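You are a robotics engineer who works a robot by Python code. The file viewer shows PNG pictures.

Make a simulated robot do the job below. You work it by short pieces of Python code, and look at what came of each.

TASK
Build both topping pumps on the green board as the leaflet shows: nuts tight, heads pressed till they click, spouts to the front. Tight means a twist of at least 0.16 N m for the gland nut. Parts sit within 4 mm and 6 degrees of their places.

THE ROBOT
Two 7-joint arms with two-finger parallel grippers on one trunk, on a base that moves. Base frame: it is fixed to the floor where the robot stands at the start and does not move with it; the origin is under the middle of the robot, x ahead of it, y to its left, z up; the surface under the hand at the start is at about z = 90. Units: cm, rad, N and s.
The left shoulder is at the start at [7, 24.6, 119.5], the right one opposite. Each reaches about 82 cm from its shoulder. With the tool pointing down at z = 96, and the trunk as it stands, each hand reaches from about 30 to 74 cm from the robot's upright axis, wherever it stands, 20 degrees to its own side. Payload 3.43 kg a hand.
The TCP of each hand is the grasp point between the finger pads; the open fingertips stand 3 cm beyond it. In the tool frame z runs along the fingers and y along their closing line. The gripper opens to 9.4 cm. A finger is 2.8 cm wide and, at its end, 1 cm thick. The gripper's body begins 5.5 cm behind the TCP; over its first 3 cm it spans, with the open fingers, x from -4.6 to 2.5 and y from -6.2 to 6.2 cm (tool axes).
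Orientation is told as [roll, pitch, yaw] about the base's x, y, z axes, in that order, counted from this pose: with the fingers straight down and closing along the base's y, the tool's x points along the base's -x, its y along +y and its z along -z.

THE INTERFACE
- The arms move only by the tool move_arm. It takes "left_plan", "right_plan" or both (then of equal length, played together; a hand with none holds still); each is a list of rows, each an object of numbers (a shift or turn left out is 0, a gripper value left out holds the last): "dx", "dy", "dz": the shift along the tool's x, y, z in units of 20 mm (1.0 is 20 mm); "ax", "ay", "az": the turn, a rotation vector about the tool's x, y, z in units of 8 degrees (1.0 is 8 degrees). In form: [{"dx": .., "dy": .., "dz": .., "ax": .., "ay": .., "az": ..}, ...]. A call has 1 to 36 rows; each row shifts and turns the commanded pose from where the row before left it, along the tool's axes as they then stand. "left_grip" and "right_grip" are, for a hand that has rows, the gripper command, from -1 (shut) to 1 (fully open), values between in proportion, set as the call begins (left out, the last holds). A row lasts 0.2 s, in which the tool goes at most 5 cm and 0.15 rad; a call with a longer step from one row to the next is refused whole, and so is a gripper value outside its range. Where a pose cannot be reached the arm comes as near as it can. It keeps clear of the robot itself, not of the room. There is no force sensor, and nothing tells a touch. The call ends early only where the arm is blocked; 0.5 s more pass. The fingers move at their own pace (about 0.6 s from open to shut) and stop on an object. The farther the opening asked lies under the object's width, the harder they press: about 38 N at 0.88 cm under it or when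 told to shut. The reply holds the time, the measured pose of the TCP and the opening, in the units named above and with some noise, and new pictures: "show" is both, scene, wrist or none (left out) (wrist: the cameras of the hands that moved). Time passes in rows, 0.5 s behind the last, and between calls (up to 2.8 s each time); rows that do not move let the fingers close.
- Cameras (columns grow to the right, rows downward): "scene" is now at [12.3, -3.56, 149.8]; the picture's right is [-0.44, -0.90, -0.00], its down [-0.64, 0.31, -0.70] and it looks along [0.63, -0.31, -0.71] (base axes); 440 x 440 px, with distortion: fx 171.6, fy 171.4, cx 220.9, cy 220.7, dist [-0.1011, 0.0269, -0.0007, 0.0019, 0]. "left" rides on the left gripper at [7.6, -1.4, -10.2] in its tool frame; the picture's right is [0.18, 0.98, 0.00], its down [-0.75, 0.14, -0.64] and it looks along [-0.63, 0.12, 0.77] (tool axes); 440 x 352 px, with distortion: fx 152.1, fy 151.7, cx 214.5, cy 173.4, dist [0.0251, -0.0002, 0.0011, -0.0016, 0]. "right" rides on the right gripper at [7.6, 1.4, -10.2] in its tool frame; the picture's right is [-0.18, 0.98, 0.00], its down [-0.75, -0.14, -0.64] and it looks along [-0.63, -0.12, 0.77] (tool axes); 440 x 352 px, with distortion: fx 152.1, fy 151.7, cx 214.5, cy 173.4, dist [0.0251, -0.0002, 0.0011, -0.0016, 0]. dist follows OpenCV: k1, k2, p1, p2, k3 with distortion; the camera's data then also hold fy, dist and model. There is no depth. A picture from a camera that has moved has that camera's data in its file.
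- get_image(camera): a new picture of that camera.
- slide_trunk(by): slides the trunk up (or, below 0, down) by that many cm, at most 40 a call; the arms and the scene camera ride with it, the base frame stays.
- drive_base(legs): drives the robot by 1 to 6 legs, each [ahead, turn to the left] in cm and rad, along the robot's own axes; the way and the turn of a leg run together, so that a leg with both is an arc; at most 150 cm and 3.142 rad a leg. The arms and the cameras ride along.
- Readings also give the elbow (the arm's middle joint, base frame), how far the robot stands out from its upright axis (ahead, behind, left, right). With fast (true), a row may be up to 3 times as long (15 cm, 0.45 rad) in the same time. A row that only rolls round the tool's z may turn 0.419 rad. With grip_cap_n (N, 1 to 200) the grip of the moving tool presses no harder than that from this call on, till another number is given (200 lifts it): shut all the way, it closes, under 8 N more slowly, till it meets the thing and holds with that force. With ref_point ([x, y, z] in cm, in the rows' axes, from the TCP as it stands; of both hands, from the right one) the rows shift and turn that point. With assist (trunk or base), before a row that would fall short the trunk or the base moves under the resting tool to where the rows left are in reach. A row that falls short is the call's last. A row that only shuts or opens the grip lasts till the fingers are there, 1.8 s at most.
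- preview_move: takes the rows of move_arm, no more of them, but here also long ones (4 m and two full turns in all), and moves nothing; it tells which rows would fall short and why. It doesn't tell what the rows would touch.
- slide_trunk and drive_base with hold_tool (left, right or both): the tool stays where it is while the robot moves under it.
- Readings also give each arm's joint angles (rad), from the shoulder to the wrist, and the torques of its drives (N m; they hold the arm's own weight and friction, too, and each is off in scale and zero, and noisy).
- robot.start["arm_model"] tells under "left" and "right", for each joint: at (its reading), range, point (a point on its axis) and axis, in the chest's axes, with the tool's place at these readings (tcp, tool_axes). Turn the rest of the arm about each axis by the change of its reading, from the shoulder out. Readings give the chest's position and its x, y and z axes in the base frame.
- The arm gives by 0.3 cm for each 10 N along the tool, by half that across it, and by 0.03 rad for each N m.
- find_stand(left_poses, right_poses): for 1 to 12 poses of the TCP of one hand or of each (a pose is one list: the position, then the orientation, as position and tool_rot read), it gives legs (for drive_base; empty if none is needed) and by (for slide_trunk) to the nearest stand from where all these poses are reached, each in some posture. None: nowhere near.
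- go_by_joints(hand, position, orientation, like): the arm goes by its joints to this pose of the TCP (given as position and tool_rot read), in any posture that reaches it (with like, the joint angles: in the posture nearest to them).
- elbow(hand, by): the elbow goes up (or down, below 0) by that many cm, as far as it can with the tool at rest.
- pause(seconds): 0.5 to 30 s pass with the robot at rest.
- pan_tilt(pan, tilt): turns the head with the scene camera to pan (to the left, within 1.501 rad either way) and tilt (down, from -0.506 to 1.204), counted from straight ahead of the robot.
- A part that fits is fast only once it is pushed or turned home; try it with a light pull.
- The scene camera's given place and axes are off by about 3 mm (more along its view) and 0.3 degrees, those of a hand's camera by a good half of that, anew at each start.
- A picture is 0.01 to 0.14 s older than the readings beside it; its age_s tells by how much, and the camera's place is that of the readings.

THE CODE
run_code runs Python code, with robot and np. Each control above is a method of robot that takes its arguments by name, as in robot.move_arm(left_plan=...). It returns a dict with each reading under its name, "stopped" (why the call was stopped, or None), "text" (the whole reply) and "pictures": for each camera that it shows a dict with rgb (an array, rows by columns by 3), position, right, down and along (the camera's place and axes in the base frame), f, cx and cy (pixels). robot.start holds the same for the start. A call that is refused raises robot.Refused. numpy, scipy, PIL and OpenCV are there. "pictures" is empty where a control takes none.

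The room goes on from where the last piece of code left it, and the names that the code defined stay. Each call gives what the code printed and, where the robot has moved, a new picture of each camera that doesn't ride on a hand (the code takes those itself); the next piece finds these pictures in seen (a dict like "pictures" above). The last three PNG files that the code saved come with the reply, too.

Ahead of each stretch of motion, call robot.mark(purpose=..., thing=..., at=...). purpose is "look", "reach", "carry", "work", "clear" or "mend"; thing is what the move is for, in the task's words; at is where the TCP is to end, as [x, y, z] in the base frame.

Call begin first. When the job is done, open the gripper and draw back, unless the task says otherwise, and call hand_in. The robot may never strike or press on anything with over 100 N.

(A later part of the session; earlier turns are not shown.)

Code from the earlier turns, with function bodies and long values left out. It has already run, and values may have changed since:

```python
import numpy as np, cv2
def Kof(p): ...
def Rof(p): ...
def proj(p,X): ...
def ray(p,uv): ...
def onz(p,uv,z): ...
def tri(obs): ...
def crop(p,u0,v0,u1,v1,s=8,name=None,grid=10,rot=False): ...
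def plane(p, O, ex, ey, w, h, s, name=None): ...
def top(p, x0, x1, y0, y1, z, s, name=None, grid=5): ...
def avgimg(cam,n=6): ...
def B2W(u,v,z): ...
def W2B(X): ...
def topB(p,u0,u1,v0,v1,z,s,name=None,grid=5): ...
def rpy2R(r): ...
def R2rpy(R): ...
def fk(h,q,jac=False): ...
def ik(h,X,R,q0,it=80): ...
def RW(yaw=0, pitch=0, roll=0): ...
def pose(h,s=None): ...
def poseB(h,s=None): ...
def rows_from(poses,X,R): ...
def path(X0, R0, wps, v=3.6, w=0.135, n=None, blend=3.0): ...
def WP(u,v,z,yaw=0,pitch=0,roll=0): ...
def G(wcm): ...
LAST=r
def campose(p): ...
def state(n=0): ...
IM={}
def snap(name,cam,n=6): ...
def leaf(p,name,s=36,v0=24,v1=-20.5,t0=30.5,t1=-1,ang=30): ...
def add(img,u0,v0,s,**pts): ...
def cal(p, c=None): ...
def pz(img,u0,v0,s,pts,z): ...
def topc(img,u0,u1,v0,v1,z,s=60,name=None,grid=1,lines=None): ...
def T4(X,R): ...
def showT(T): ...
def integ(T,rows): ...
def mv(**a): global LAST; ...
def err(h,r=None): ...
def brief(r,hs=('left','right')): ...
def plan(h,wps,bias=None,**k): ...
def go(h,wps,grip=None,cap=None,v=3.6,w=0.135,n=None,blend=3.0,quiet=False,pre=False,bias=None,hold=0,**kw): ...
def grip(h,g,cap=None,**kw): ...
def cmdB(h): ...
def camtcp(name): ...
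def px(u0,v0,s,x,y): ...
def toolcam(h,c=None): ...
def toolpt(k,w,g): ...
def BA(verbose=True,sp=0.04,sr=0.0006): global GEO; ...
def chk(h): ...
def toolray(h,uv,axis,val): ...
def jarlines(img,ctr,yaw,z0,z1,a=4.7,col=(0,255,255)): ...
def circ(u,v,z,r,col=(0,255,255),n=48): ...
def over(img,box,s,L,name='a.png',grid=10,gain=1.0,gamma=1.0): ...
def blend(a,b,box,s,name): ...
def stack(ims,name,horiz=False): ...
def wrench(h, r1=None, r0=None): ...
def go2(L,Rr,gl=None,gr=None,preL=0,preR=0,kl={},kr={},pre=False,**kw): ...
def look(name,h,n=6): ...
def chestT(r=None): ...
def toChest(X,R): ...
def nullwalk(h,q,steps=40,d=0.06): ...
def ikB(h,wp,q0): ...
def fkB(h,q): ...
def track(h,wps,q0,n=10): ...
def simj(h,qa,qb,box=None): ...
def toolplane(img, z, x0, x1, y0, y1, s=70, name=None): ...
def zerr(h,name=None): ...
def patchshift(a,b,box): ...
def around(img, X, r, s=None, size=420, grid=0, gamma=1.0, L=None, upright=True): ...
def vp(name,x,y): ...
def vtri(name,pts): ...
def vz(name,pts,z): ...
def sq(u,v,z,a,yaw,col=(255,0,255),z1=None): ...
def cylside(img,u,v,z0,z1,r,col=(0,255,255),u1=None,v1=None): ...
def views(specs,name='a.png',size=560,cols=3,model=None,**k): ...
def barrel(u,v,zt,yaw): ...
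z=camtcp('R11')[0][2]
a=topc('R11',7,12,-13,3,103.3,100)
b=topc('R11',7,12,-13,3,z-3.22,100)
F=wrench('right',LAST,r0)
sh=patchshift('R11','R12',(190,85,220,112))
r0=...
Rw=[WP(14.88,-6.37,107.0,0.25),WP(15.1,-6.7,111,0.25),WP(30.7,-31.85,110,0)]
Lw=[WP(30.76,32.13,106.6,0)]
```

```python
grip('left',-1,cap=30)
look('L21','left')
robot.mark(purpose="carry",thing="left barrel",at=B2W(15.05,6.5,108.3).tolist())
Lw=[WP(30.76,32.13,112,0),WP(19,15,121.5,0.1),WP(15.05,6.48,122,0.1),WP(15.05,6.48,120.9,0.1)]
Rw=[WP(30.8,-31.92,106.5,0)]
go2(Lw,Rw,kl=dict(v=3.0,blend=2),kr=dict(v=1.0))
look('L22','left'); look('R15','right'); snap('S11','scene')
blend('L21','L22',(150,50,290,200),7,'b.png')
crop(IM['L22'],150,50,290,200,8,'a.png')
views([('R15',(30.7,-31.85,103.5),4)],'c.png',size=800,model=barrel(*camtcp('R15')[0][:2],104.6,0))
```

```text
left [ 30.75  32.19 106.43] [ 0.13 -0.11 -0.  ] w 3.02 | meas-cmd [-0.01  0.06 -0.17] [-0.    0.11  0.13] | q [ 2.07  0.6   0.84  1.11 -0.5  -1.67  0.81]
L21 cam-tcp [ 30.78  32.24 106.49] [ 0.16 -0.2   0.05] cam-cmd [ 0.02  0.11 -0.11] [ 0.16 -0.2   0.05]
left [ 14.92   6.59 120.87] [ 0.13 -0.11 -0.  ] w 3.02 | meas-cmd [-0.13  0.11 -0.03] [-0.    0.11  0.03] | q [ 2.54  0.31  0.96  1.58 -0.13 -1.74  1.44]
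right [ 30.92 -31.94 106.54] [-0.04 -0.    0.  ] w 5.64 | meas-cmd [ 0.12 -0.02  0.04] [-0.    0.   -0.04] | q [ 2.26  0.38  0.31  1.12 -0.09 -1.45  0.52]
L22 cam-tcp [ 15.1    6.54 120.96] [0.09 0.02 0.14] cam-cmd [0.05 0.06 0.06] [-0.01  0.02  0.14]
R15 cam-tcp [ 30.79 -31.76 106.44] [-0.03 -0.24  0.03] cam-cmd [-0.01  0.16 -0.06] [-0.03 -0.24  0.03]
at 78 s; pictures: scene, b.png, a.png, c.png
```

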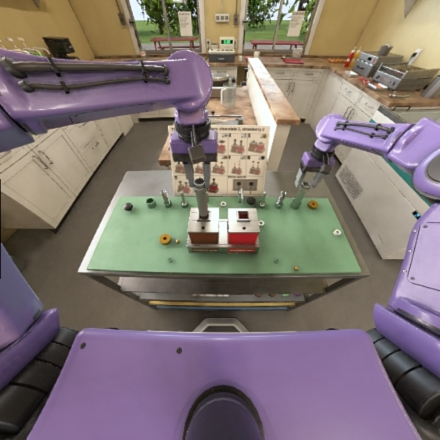

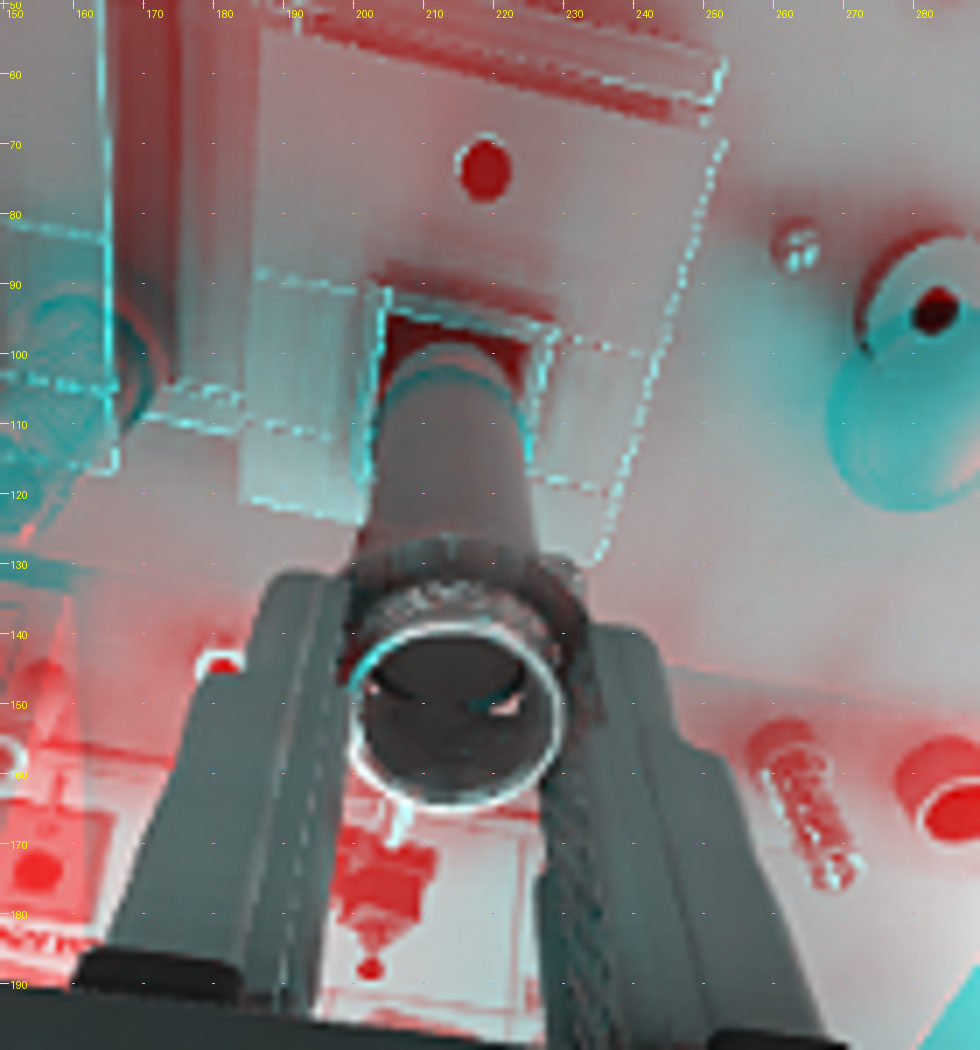

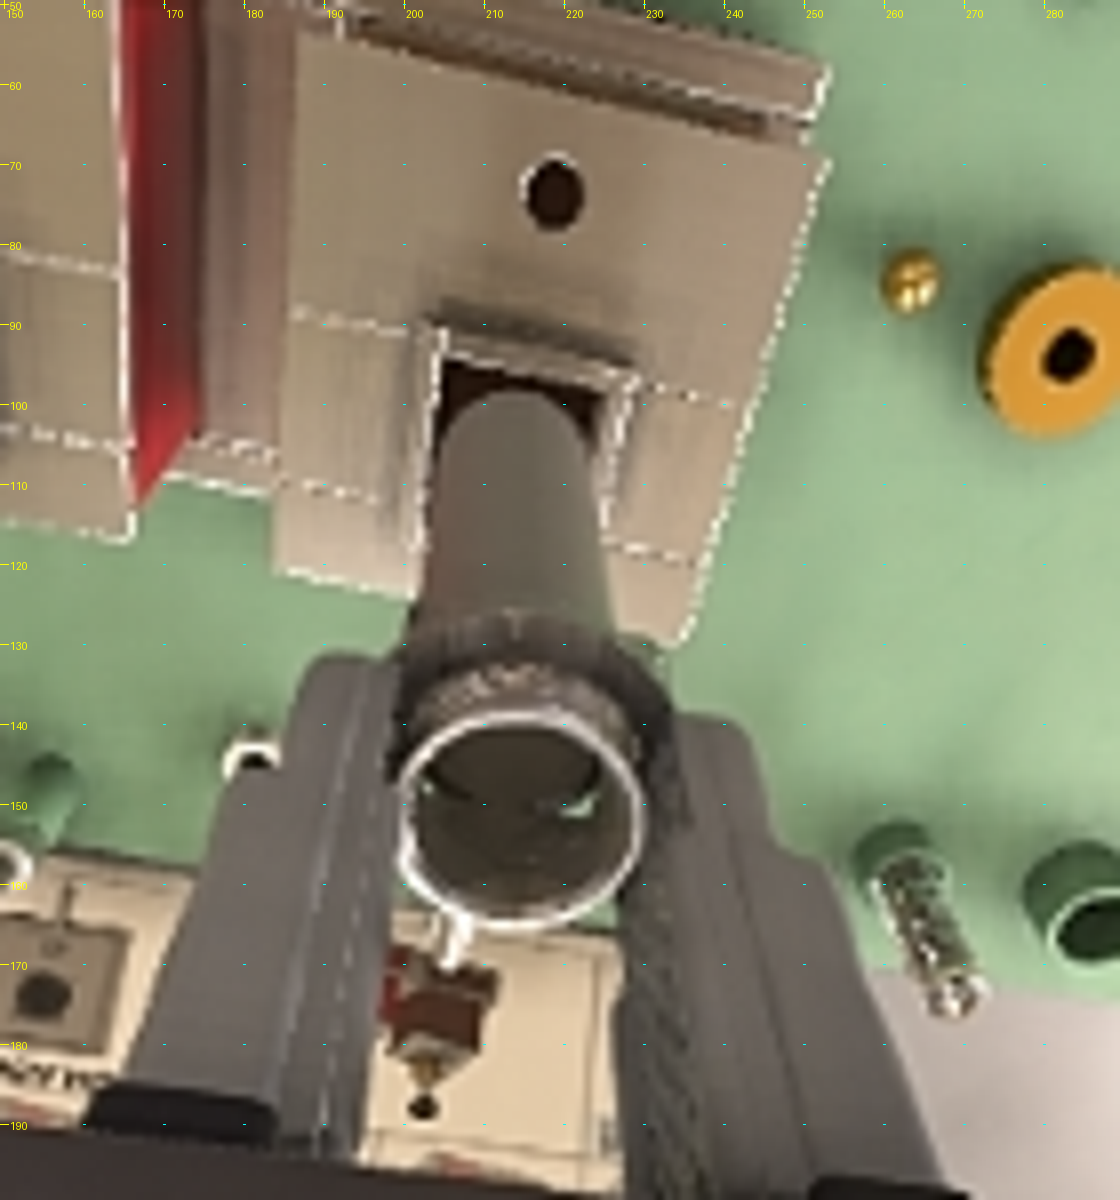

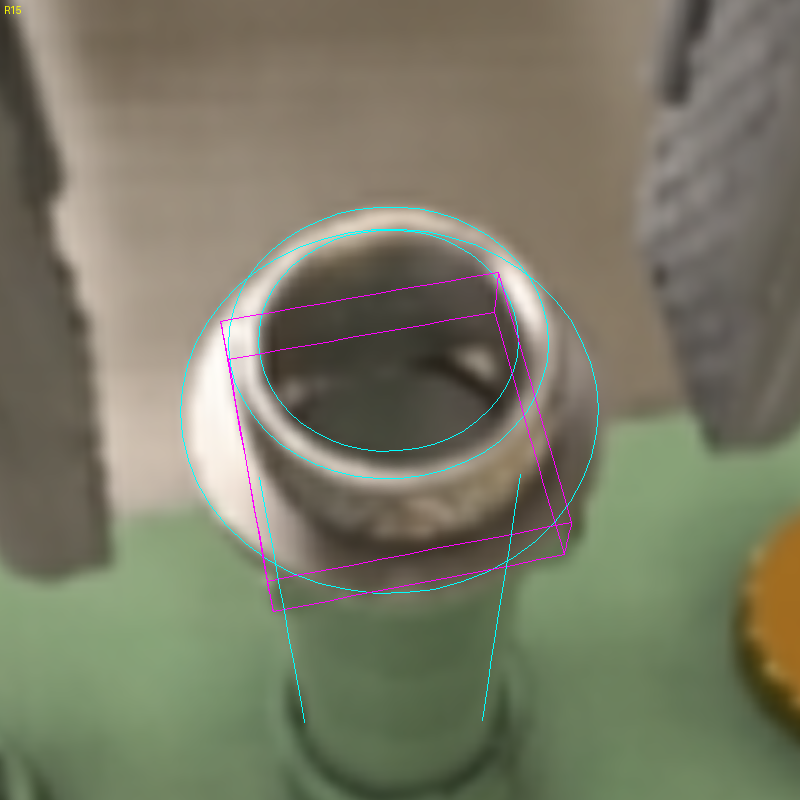

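```python
t=camtcp('L22')[0]
print(toolray('left',[(213.8,98.3)],0,1.47))
a=topc('L22',11.5,18.5,3,10,104.83,100)
b=toolplane('L22',15.2,-3.5,3.5,-3.5,3.5,100); stack([a,b],'a.png',True)
toolplane('L22',1.89,-3.5,3.5,-3.5,3.5,100,'b.png')
```

```text
[[ 1.47 -0.29 15.07]]
at 78 s; pictures: a.png, b.png
```

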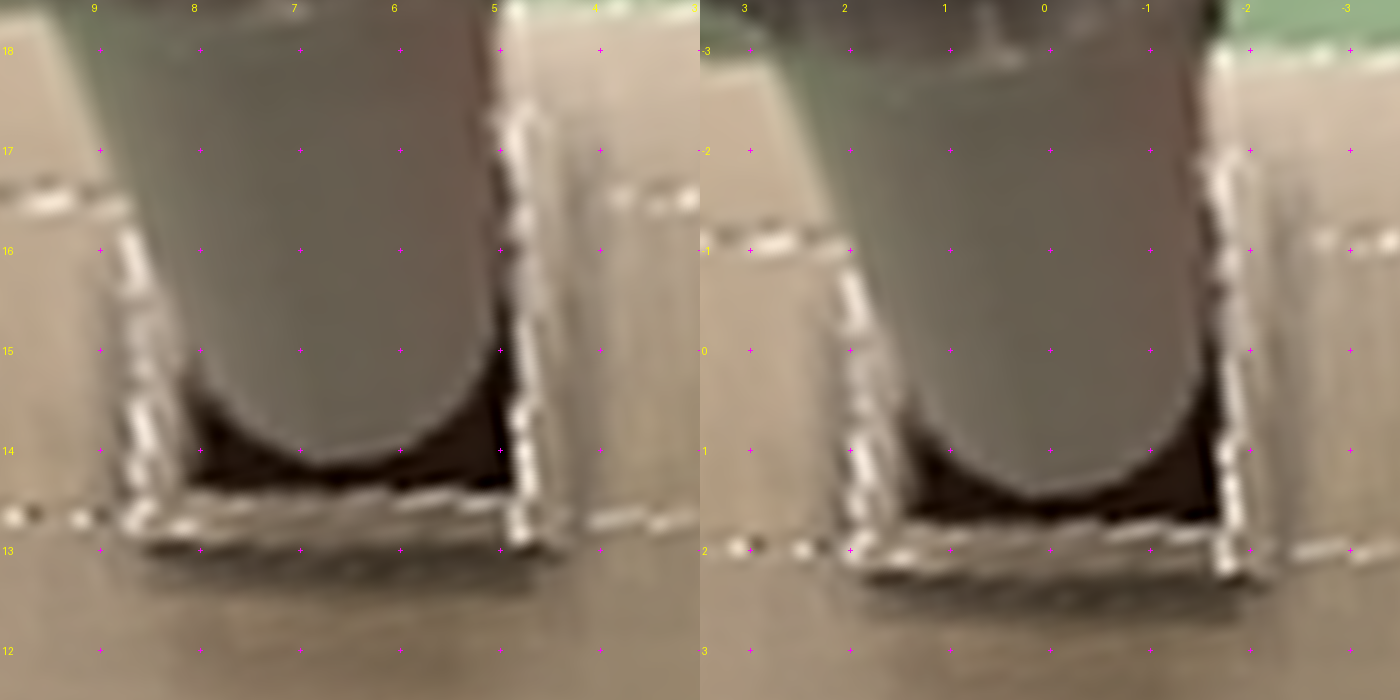

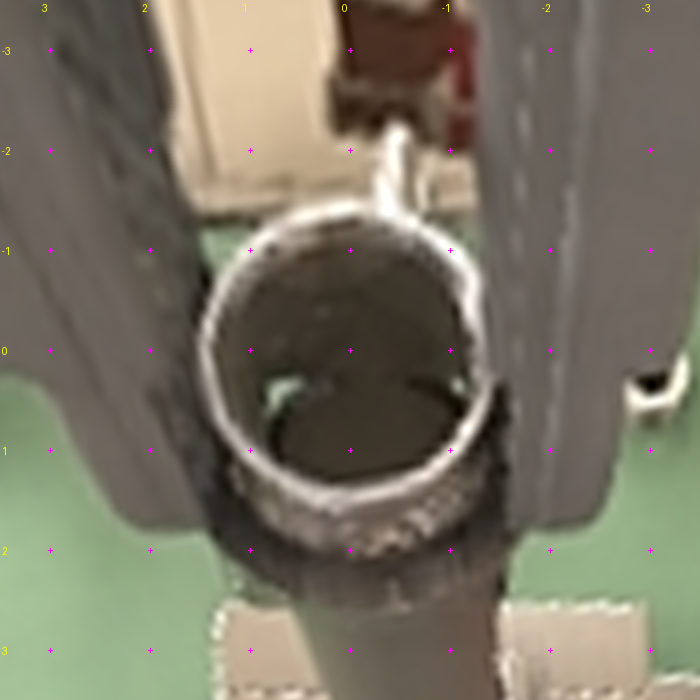

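```python
r0=LAST
go('left',[WP(15.17,6.49,120.4,0.1),WP(15.17,6.49,119.3,0.1)],n=3,blend=0)
look('L23','left'); F=wrench('left',LAST,r0); sh=patchshift('L22','L23',(198,132,232,168)); print(F,sh)
if zerr('left')<0.15 and abs(sh[0]).max()<0.6:
    r0=LAST
    go('left',[WP(15.1,6.49,109.6,0.1)],v=2.5)
    look('L24','left'); print(wrench('left',LAST,r0),patchshift('L22','L24',(198,132,232,168)))
    k='L24'
else: k='L23'
t=camtcp(k)[0]
a=topc(k,11.5,18.5,3,10,104.83,100); b=around(k,(t[0],t[1],t[2]-4),3.5,size=700,L=barrel(t[0],t[1],t[2]-1.89,0.1)(k)); stack([a,b],'a.png',True)
```

```text
left [ 15.12   6.4  119.27] [ 0.19 -0.11 -0.  ] w 3.02 | meas-cmd [-0.05 -0.09 -0.03] [-0.    0.11  0.09] | q [ 2.52  0.31  0.95  1.61 -0.16 -1.69  1.43]
L23 cam-tcp [ 15.04   6.53 119.31] [ 0.13 -0.1   0.09] cam-cmd [-0.13  0.04  0.01] [ 0.03 -0.1   0.09]
(array([ 0.3, -0.2, -0.2]), array([-0.03,  0.06, -0.01])) (array([ 0.05, -0.01], dtype=float32), 0.976)
left [ 15.09   6.52 109.6 ] [ 0.13 -0.11 -0.  ] w 3.02 | meas-cmd [-0.01  0.03 -0.  ] [-0.    0.11  0.03] | q [ 2.39  0.32  0.91  1.75 -0.41 -1.43  1.41]
L24 cam-tcp [ 15.18   6.55 109.62] [ 0.17 -0.07  0.02] cam-cmd [0.08 0.06 0.02] [ 0.07 -0.07  0.02]
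(array([4.2, 0. , 0.8]), array([ 0.08,  0.93, -0.01])) (array([0.01, 0.08], dtype=float32), 0.966)
at 81 s; pictures: scene, a.png
```

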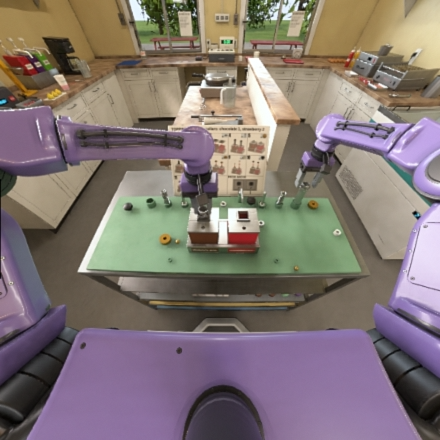

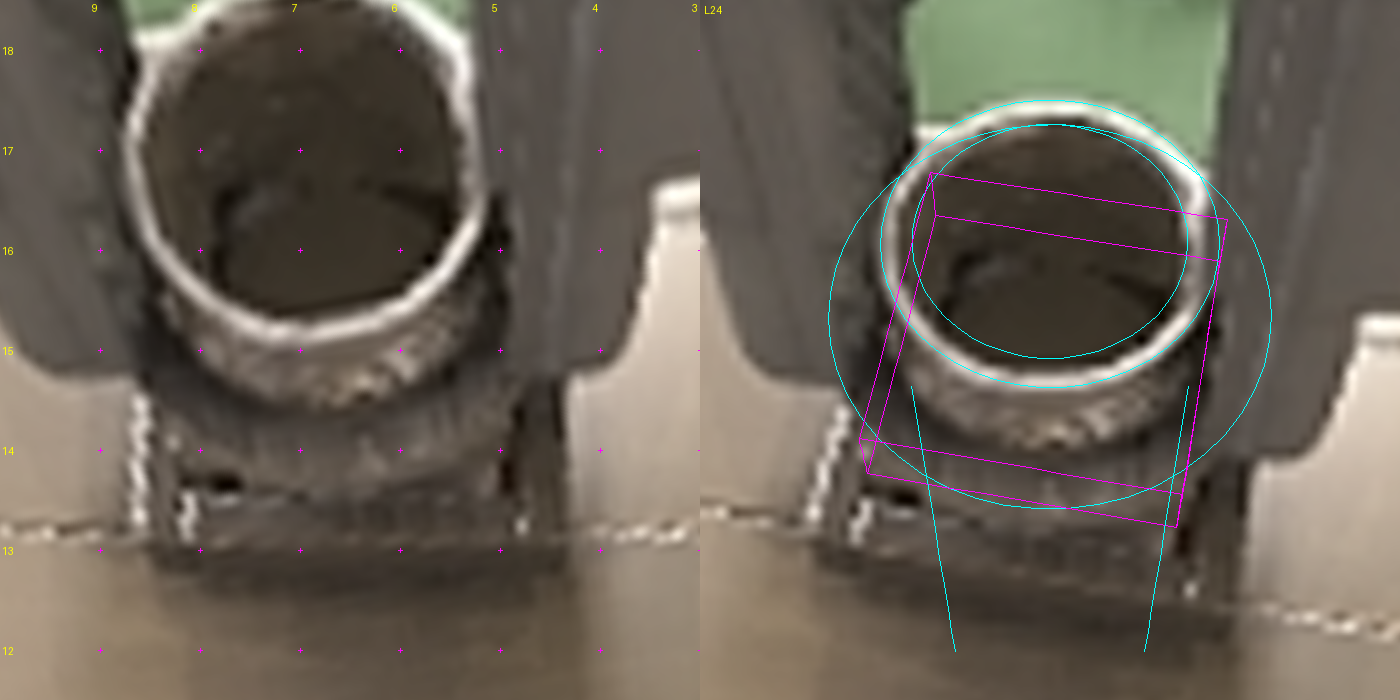

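```python
r0=LAST
go('left',[WP(15.1,6.44,108.65,0.1)],n=2)
look('L25','left'); F=wrench('left',LAST,r0); sh=patchshift('L24','L25',(198,132,232,168)); print(F,sh)
if zerr('left')<0.15 and abs(sh[0]).max()<0.6:
    r0=LAST
    go('left',[WP(15.1,6.44,107.9,0.1)],n=2)
    look('L26','left'); print(wrench('left',LAST,r0),patchshift('L24','L26',(198,132,232,168)))
    k='L26'
else: k='L25'
t=camtcp(k)[0]
a=topc(k,11.5,18.5,3,10,104.83,100); b=around(k,(t[0],t[1],t[2]-4),3.5,size=700,gamma=.7); stack([a,b],'a.png',True)
```

```text
left [ 14.99   6.43 108.6 ] [ 0.13 -0.11 -0.  ] w 3.02 | meas-cmd [-0.11 -0.01 -0.05] [-0.    0.11  0.03] | q [ 2.37  0.32  0.9   1.76 -0.43 -1.4   1.4 ]
L25 cam-tcp [ 15.13   6.56 108.6 ] [ 0.11 -0.05  0.09] cam-cmd [ 0.03  0.12 -0.05] [ 0.01 -0.05  0.09]
(array([-1.2,  0.9, -1.1]), array([-0.23, -0.34, -0.  ])) (array([-0.03,  0.1 ], dtype=float32), 0.962)
left [ 14.94   6.55 108.35] [ 0.13 -0.    0.11] w 3.02 | meas-cmd [-0.16  0.11  0.45] [0.11 0.   0.03] | q [ 2.37  0.32  0.89  1.76 -0.44 -1.39  1.4 ]
L26 cam-tcp [ 15.02   6.57 108.38] [ 0.14 -0.02  0.1 ] cam-cmd [-0.08  0.13  0.48] [ 0.04 -0.02  0.1 ]
(array([ 0.7,  1. , 10.5]), array([0.1 , 0.11, 0.01])) (array([-0.06,  0.19], dtype=float32), 0.959)
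at 82 s; pictures: scene, a.png
```

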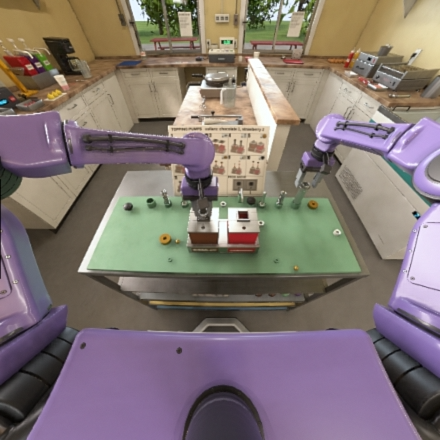

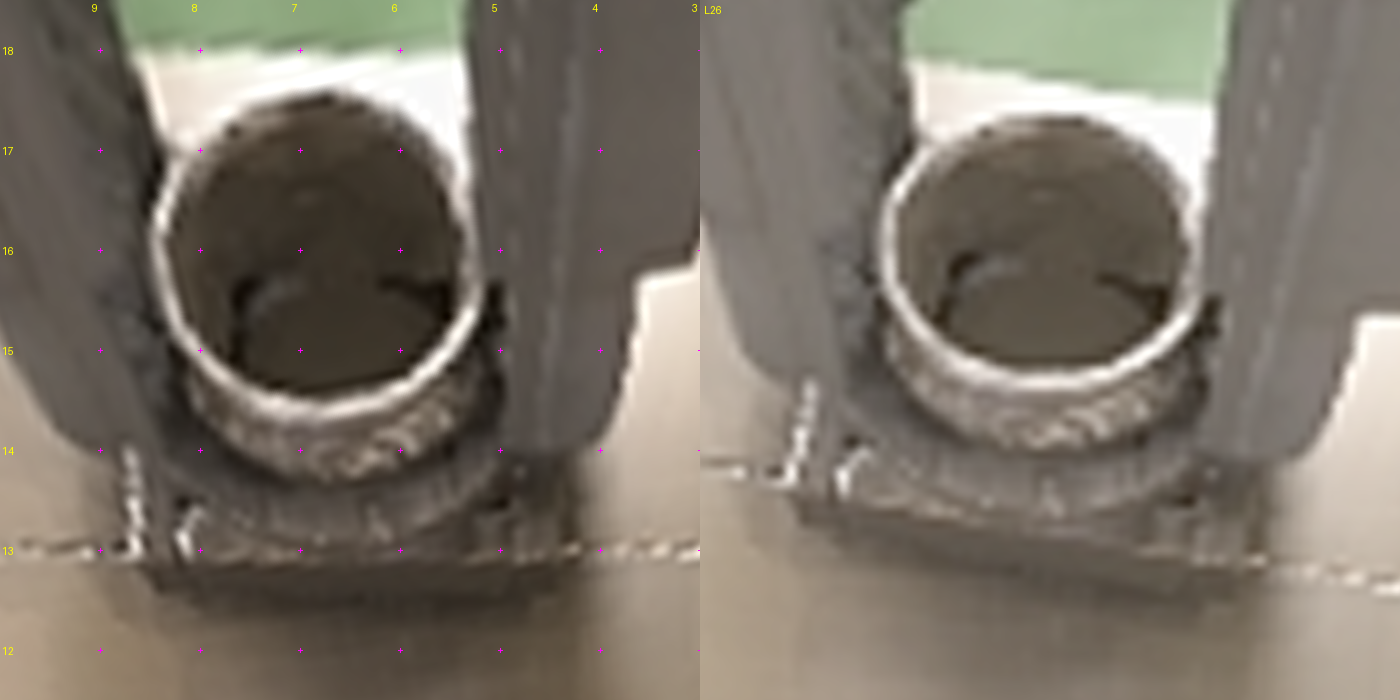

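```python
def WG(u,v,z,zt,yaw=0,pitch=0,roll=0,xt=0):
    # pose with the tool point (xt,0,zt) at the board point (u,v,z)
    R=RW(yaw,pitch,roll); return (B2W(u,v,z)-R@np.array([xt,0,zt]),R)
robot.mark(purpose="reach",thing="right barrel",at=B2W(30.8,-31.92,106.5).tolist())
grip('right',-1,cap=30)
look('R16','right')
robot.mark(purpose="carry",thing="right barrel (left hand clears its barrel and goes to the left ball)",at=B2W(15.02,-6.4,108.3).tolist())
Rw=[WP(30.8,-31.92,112,0),WP(19,-15,121.5,0.1),WP(15.02,-6.4,122,0.2),WP(15.02,-6.4,120.8,0.2)]
Lw=[WP(15.1,6.44,108.35,0.1),WP(15,6.8,111.5,0),WP(12.3,18.5,111,-70,0,-5),WG(12.0,17.24,96,2.5,-90,0,-8)]
go2(Lw,Rw,gl=G(4.0),preL=1,kr=dict(v=3.0,blend=2),kl=dict(v=3,w=.14,blend=2))
look('L27','left'); look('R17','right'); snap('S12','scene')
print(patchshift('R16','R17',(196,132,230,168)))
a=topc('R17',11.5,18.5,-10,-3,104.85,100)
b=toolplane('R17',15.2,-3.5,3.5,-3.5,3.5,100); c=toolplane('R17',1.85,-3.5,3.5,-3.5,3.5,60); stack([a,b,c],'a.png',True)
crop(IM['L27'],0,0,440,240,4,'b.png',grid=20)
```

```text
right [ 30.78 -31.82 106.5 ] [-0.15  0.23  0.17] w 3.04 | meas-cmd [-0.02  0.1   0.  ] [ 0.17 -0.23 -0.15] | q [ 2.27  0.38  0.3   1.14 -0.1  -1.44  0.52]
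R16 cam-tcp [ 30.58 -31.84 106.55] [-0.08  0.13 -0.01] cam-cmd [-0.22  0.08  0.05] [-0.08  0.13 -0.01]
left [11.79 17.62 98.46] [-90.06  -0.06  -7.73] w 4.02 | meas-cmd [-0.21  0.03 -0.02] [ 0.27  0.06 -0.06] | q [ 1.97  0.94  1.07  2.08 -0.97 -1.42 -0.13]
right [ 15.04  -6.43 120.9 ] [-0.15  0.12  0.17] w 3.04 | meas-cmd [ 0.02 -0.03  0.1 ] [ 0.17 -0.11 -0.35] | q [ 2.82  0.07  0.57  1.6   0.21 -1.55  1.06]
L27 cam-tcp [11.95 17.64 98.47] [-89.98   0.    -7.71] cam-cmd [-0.05  0.05 -0.01] [0.02 0.   0.29]
R17 cam-tcp [ 14.89  -6.43 120.89] [-0.    0.09 -0.02] cam-cmd [-0.13 -0.03  0.09] [-0.2   0.09 -0.02]
(array([0.11, 0.26], dtype=float32), 0.915)
at 88 s; pictures: scene, a.png, b.png
```

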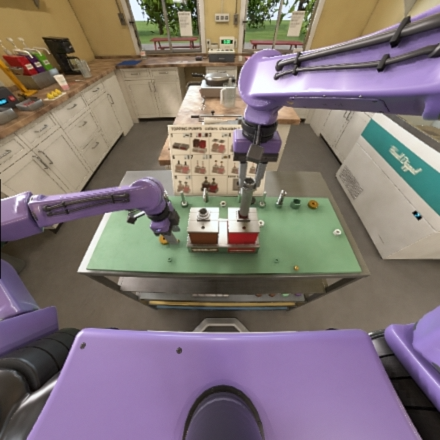

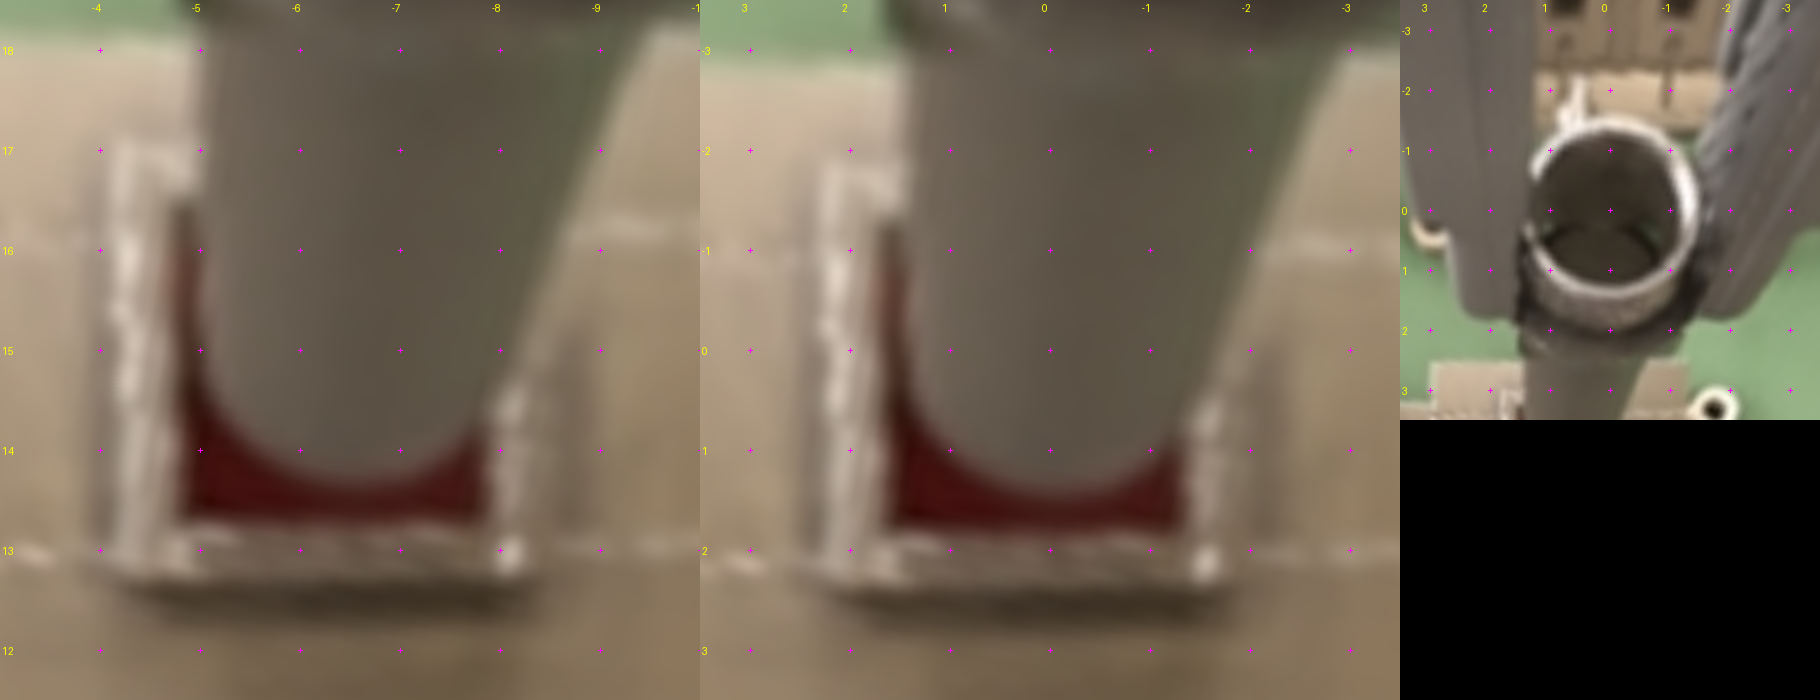

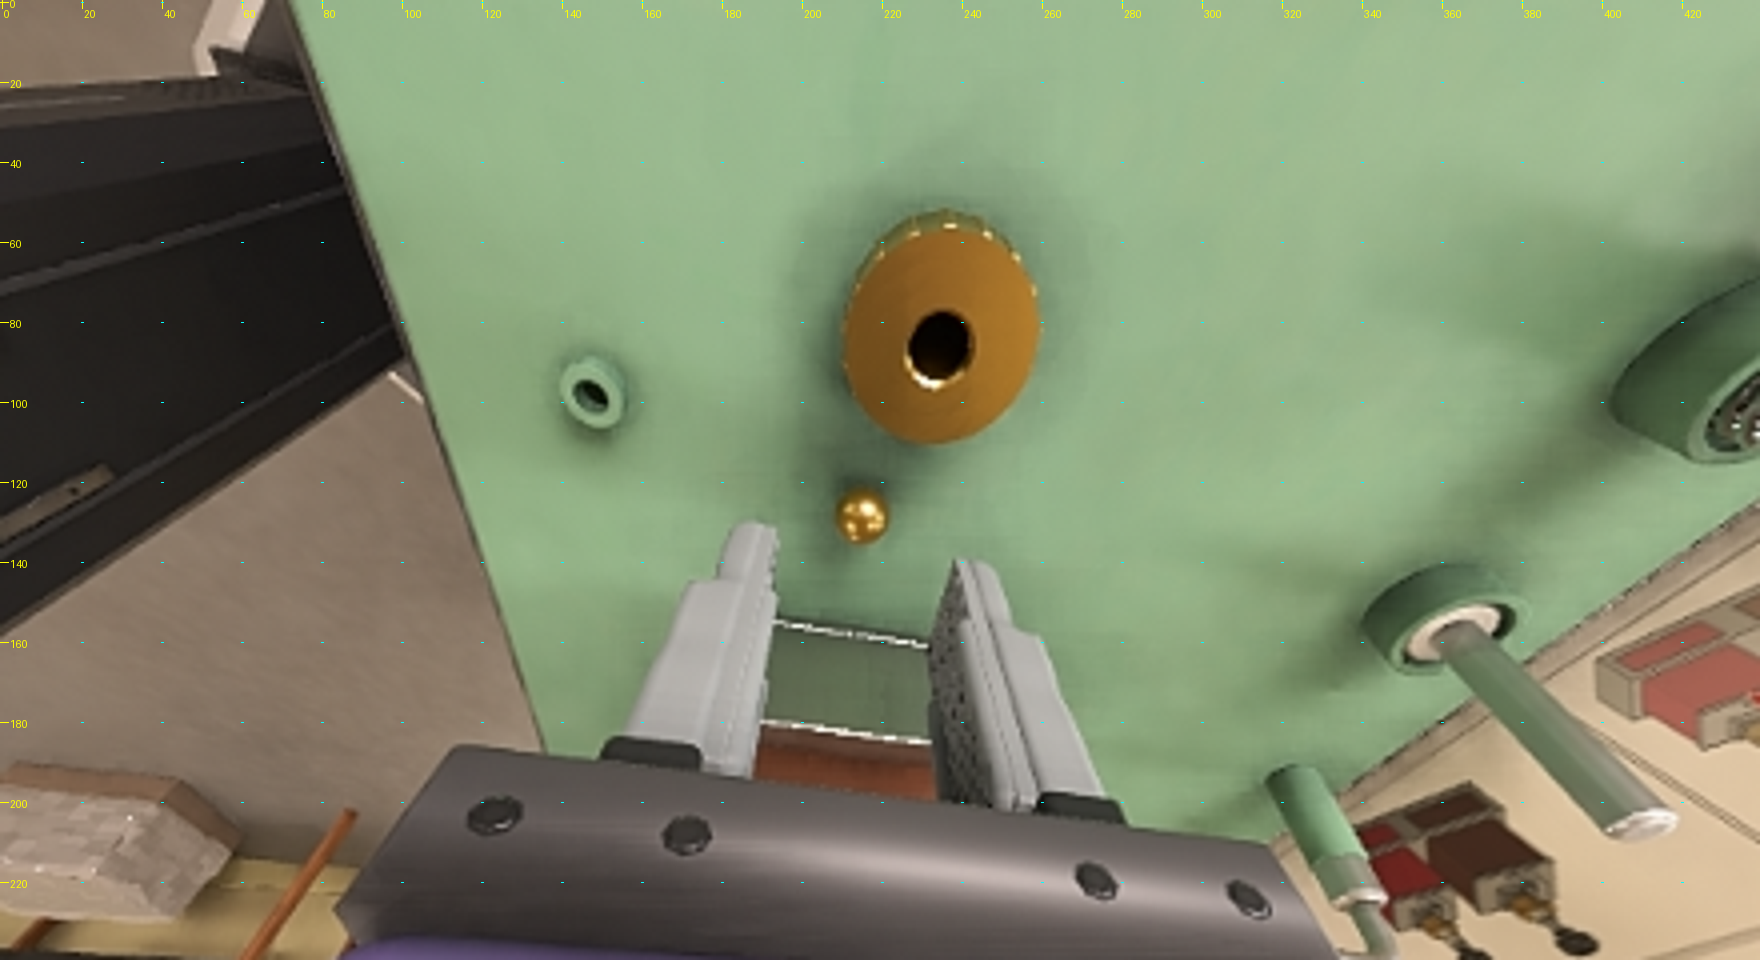

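```python
r0=LAST
go('right',[WP(14.98,-6.28,120.3,0.3),WP(14.98,-6.28,119.2,0.3)],n=3,blend=0)
look('R18','right'); F=wrench('right',LAST,r0); sh=patchshift('R17','R18',(196,132,230,168)); print(F,sh)
if zerr('right')<0.25 and abs(sh[0]).max()<0.6:
    r0=LAST
    go('right',[WP(14.98,-6.32,109.5,0.3)],v=2.5)
    look('R19','right'); print(wrench('right',LAST,r0),patchshift('R17','R19',(196,132,230,168)))
    k='R19'
else: k='R18'
t=camtcp(k)[0]
a=topc(k,11.5,18.5,-10,-3,104.85,100); b=around(k,(t[0],t[1],t[2]-4),3.5,size=700,L=barrel(t[0]+.05,t[1],t[2]-1.87,0.1)(k),gamma=.7); stack([a,b],'a.png',True)
views([(k,(12.0,17.24,92.1),1.5) for k in ['L27','L13','L22']],'b.png')
```

```text
right [ 15.04  -6.2  119.26] [0.42 0.17 0.06] w 3.04 | meas-cmd [0.06 0.08 0.06] [ 0.06 -0.17  0.12] | q [ 2.8   0.07  0.57  1.63  0.18 -1.49  1.04]
R18 cam-tcp [ 14.97  -6.25 119.33] [0.39 0.15 0.04] cam-cmd [-0.01  0.03  0.13] [0.09 0.15 0.04]
(array([-1.4, -1.3,  0.9]), array([ 0.27, -0.17, -0.02])) (array([-0.07, -0.13], dtype=float32), 0.959)
right [ 15.06  -6.28 109.54] [0.42 0.06 0.06] w 3.04 | meas-cmd [0.08 0.04 0.04] [ 0.06 -0.06  0.12] | q [ 2.68  0.03  0.53  1.78  0.02 -1.17  0.96]
R19 cam-tcp [ 14.85  -6.15 109.63] [0.52 0.17 0.02] cam-cmd [-0.13  0.17  0.13] [0.22 0.17 0.02]
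(array([ 2.6,  1.7, -0.4]), array([-0.31,  0.54, -0.02])) (array([-0.19,  0.02], dtype=float32), 0.966)
at 91 s; pictures: scene, a.png, b.png
```

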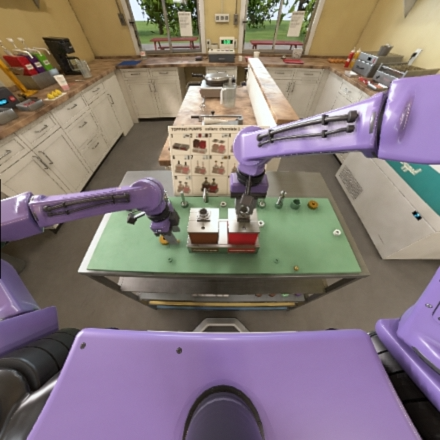

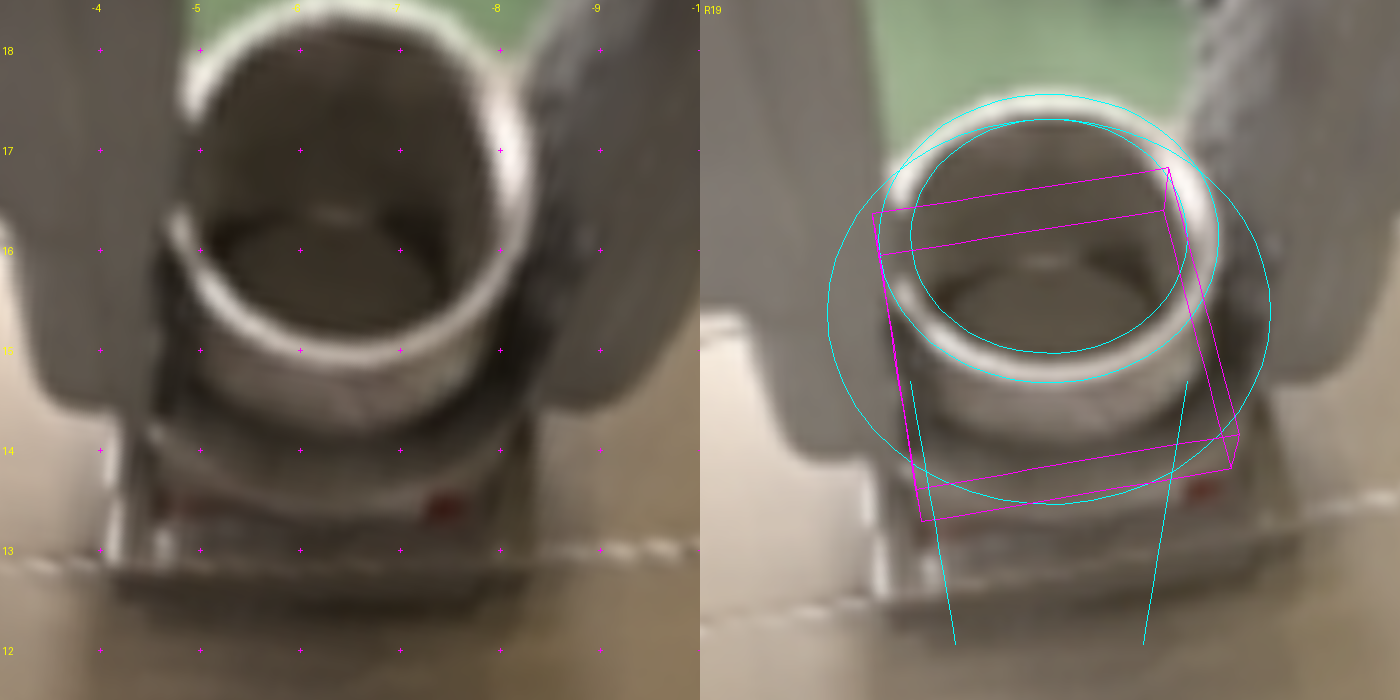

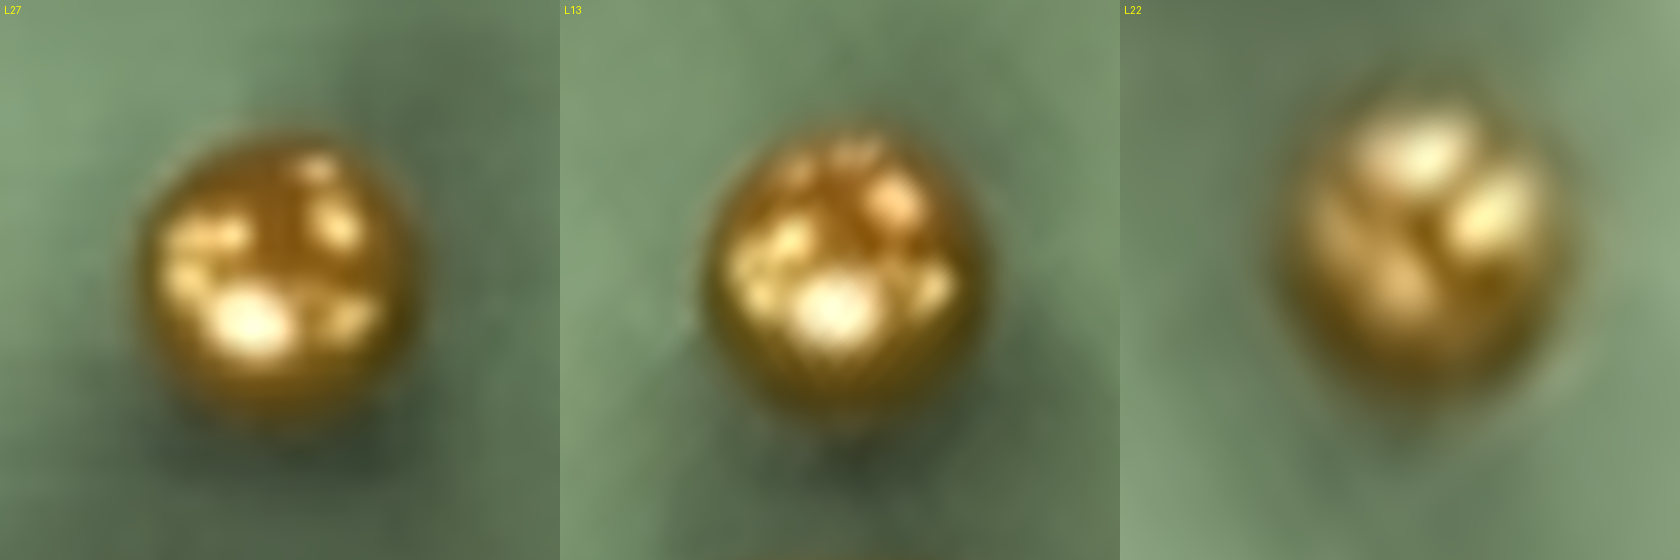

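```python
r0=LAST
go('right',[WP(15.04,-6.39,108.6,0.2)],n=2)
look('R20','right'); F=wrench('right',LAST,r0); sh=patchshift('R19','R20',(196,132,230,168)); print(F,sh)
if zerr('right')<0.25 and abs(sh[0]).max()<0.6:
    r0=LAST
    go('right',[WP(15.04,-6.39,107.85,0.2)],n=2)
    look('R21','right'); print(wrench('right',LAST,r0),patchshift('R19','R21',(196,132,230,168)))
    k='R21'
else: k='R20'
t=camtcp(k)[0]
a=topc(k,11.5,18.5,-10,-3,104.85,100); b=around(k,(15.05,6.5,105),3.5,size=700,L=barrel(15.05,6.5,106.48,0.1)(k),gamma=.8); stack([a,b],'a.png',True)
```

```text
right [ 14.94  -6.28 108.7 ] [ 0.42  0.06 -0.06] w 3.04 | meas-cmd [-0.1   0.11  0.1 ] [-0.06 -0.06  0.22] | q [ 2.67  0.03  0.52  1.78  0.   -1.14  0.96]
R20 cam-tcp [ 14.87  -6.33 108.72] [0.54 0.08 0.  ] cam-cmd [-0.17  0.06  0.12] [0.34 0.08 0.  ]
(array([1.5, 0.6, 0.1]), array([-0.15,  0.32,  0.01])) (array([0.01, 0.13], dtype=float32), 0.972)
right [ 15.12  -6.34 108.57] [0.42 0.17 0.06] w 3.04 | meas-cmd [0.08 0.05 0.72] [ 0.06 -0.17  0.22] | q [ 2.66  0.02  0.52  1.78  0.   -1.13  0.95]
R21 cam-tcp [ 14.84  -6.28 108.49] [0.44 0.25 0.02] cam-cmd [-0.2   0.11  0.64] [0.24 0.25 0.02]
(array([4.7, 0.6, 9.7]), array([-0.26,  0.83,  0.03])) (array([0.06, 0.26], dtype=float32), 0.956)
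at 92 s; pictures: scene, a.png
```

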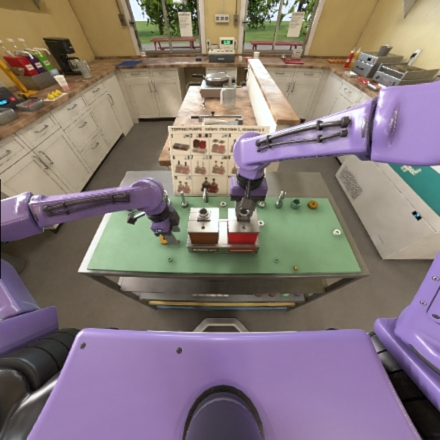

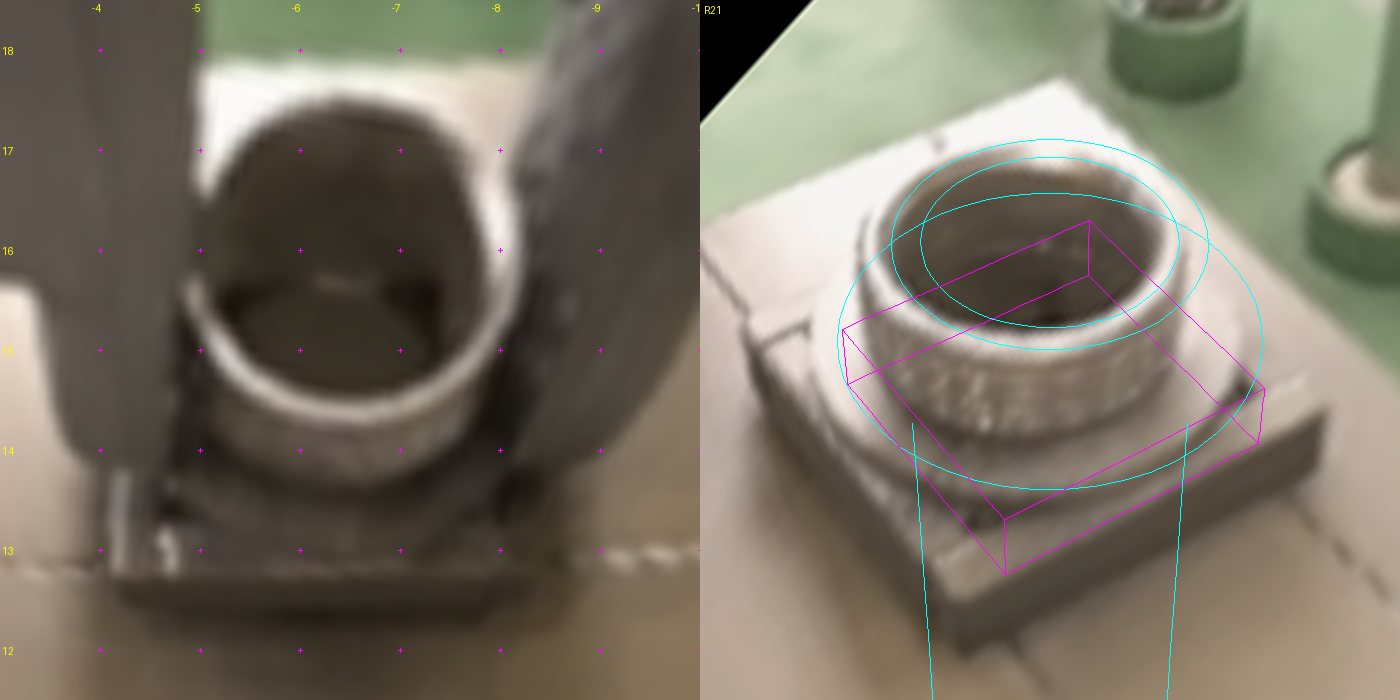

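```python
robot.mark(purpose="reach",thing="valve balls",at=WG(12.02,17.22,92.17,2.5,-90,0,-8)[0].tolist())
Rw=[WP(15.04,-6.39,108.4,0.2),WP(14.9,-6.7,111.5,0),WP(6,-19,108,0),WG(1.85,-25.4,95.5,2.5,0)]
Lw=[WG(12.02,17.22,92.17,2.5,-90,0,-8)]
go2(Lw,Rw,gr=G(4.0),preR=1,kr=dict(v=3.0,blend=2),kl=dict(v=1.2))
look('L28','left'); look('R22','right')
a=toolplane('L28',2.5,-3,3,-3,3,100); b=topc('R22',-1,5,-28.3,-22.3,92.05,100); stack([a,b],'a.png',True)
```

```text
left [12.   17.64 94.55] [-89.99   0.06  -7.85] w 4.02 | meas-cmd [-0.02  0.07 -0.1 ] [ 0.15 -0.06  0.01] | q [ 1.87  0.92  1.05  2.06 -1.09 -1.33 -0.15]
right [  1.99 -25.31  98.03] [-0.15  0.23  0.06] w 4.04 | meas-cmd [0.14 0.09 0.03] [ 0.06 -0.23 -0.15] | q [ 2.88  0.47  0.03  2.48 -0.74 -0.68  0.92]
L28 cam-tcp [11.99 17.73 94.53] [-89.99  -0.06  -7.72] cam-cmd [-0.03  0.16 -0.12] [ 0.01 -0.06  0.28]
R22 cam-tcp [  1.87 -25.27  98.01] [-0.04  0.09 -0.03] cam-cmd [0.02 0.13 0.01] [-0.04  0.09 -0.03]
at 96 s; pictures: scene, a.png
```

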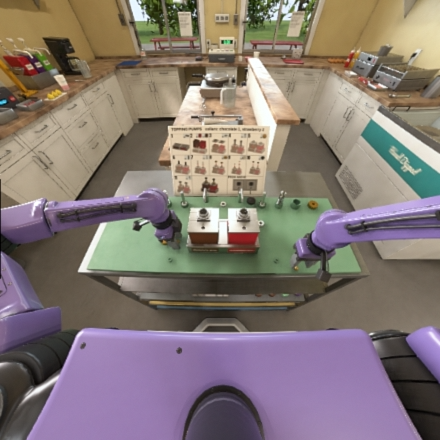

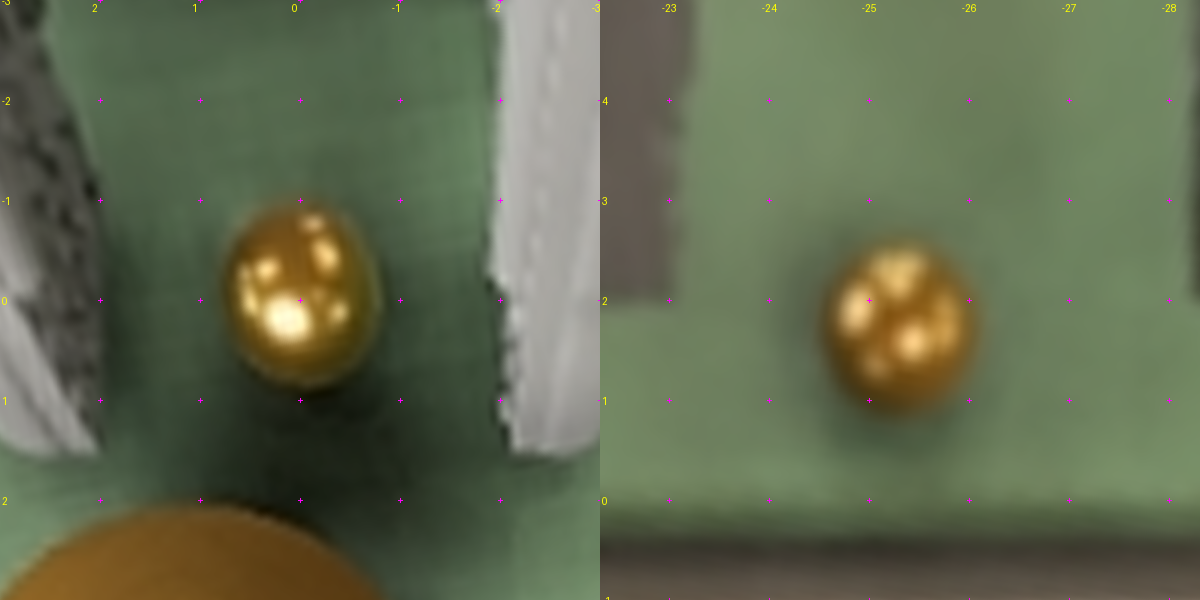

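```python
grip('left',-1,cap=12)
look('L29','left')
robot.mark(purpose="carry",thing="left valve ball",at=B2W(15.07,6.47,109.7).tolist())
Lw=[WG(12.3,18,104,2.5,-80,0,-6),WG(13.5,15,109,2.5,-40,0,-2),WG(15.07,6.47,109,2.5,0),WG(15.07,6.47,107.25,2.5,0)]
Rw=[WG(1.72,-25.42,92.07,2.5,0)]
go2(Lw,Rw,kl=dict(v=3.0,w=.14,blend=2),kr=dict(v=1.2))
look('L30','left'); look('R23','right')
a=toolplane('L30',2.5,-3,3,-3,3,100); b=topc('L30',12,18,3.5,9.5,106.48,100); c=toolplane('R23',2.5,-3,3,-3,3,100); stack([a,b,c],'a.png',True)
```

```text
left [12.01 17.68 94.59] [-90.    -0.06  -7.96] w 1.47 | meas-cmd [-0.01  0.11 -0.06] [ 0.04  0.06 -0.  ] | q [ 1.88  0.92  1.05  2.06 -1.08 -1.32 -0.16]
L29 cam-tcp [11.97 17.74 94.63] [-90.01  -0.22  -8.05] cam-cmd [-0.05  0.17 -0.02] [-0.01 -0.22 -0.05]
left [ 14.91   6.51 109.66] [ 0.02  0.   -0.11] w 1.47 | meas-cmd [-0.16  0.04 -0.09] [-0.11 -0.    0.02] | q [ 2.38  0.32  0.91  1.75 -0.42 -1.42  1.41]
right [  1.92 -25.28  94.57] [-0.15  0.23  0.06] w 4.04 | meas-cmd [0.2  0.14 0.  ] [ 0.06 -0.23 -0.15] | q [ 2.74  0.41  0.03  2.46 -0.88 -0.53  0.97]
L30 cam-tcp [ 15.11   6.56 109.59] [ 0.02 -0.05 -0.1 ] cam-cmd [ 0.04  0.09 -0.16] [ 0.02 -0.05 -0.1 ]
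R23 cam-tcp [  1.69 -25.18  94.65] [-0.    0.09 -0.07] cam-cmd [-0.03  0.24  0.08] [ 0.    0.09 -0.07]
at 102 s; pictures: scene, a.png
```

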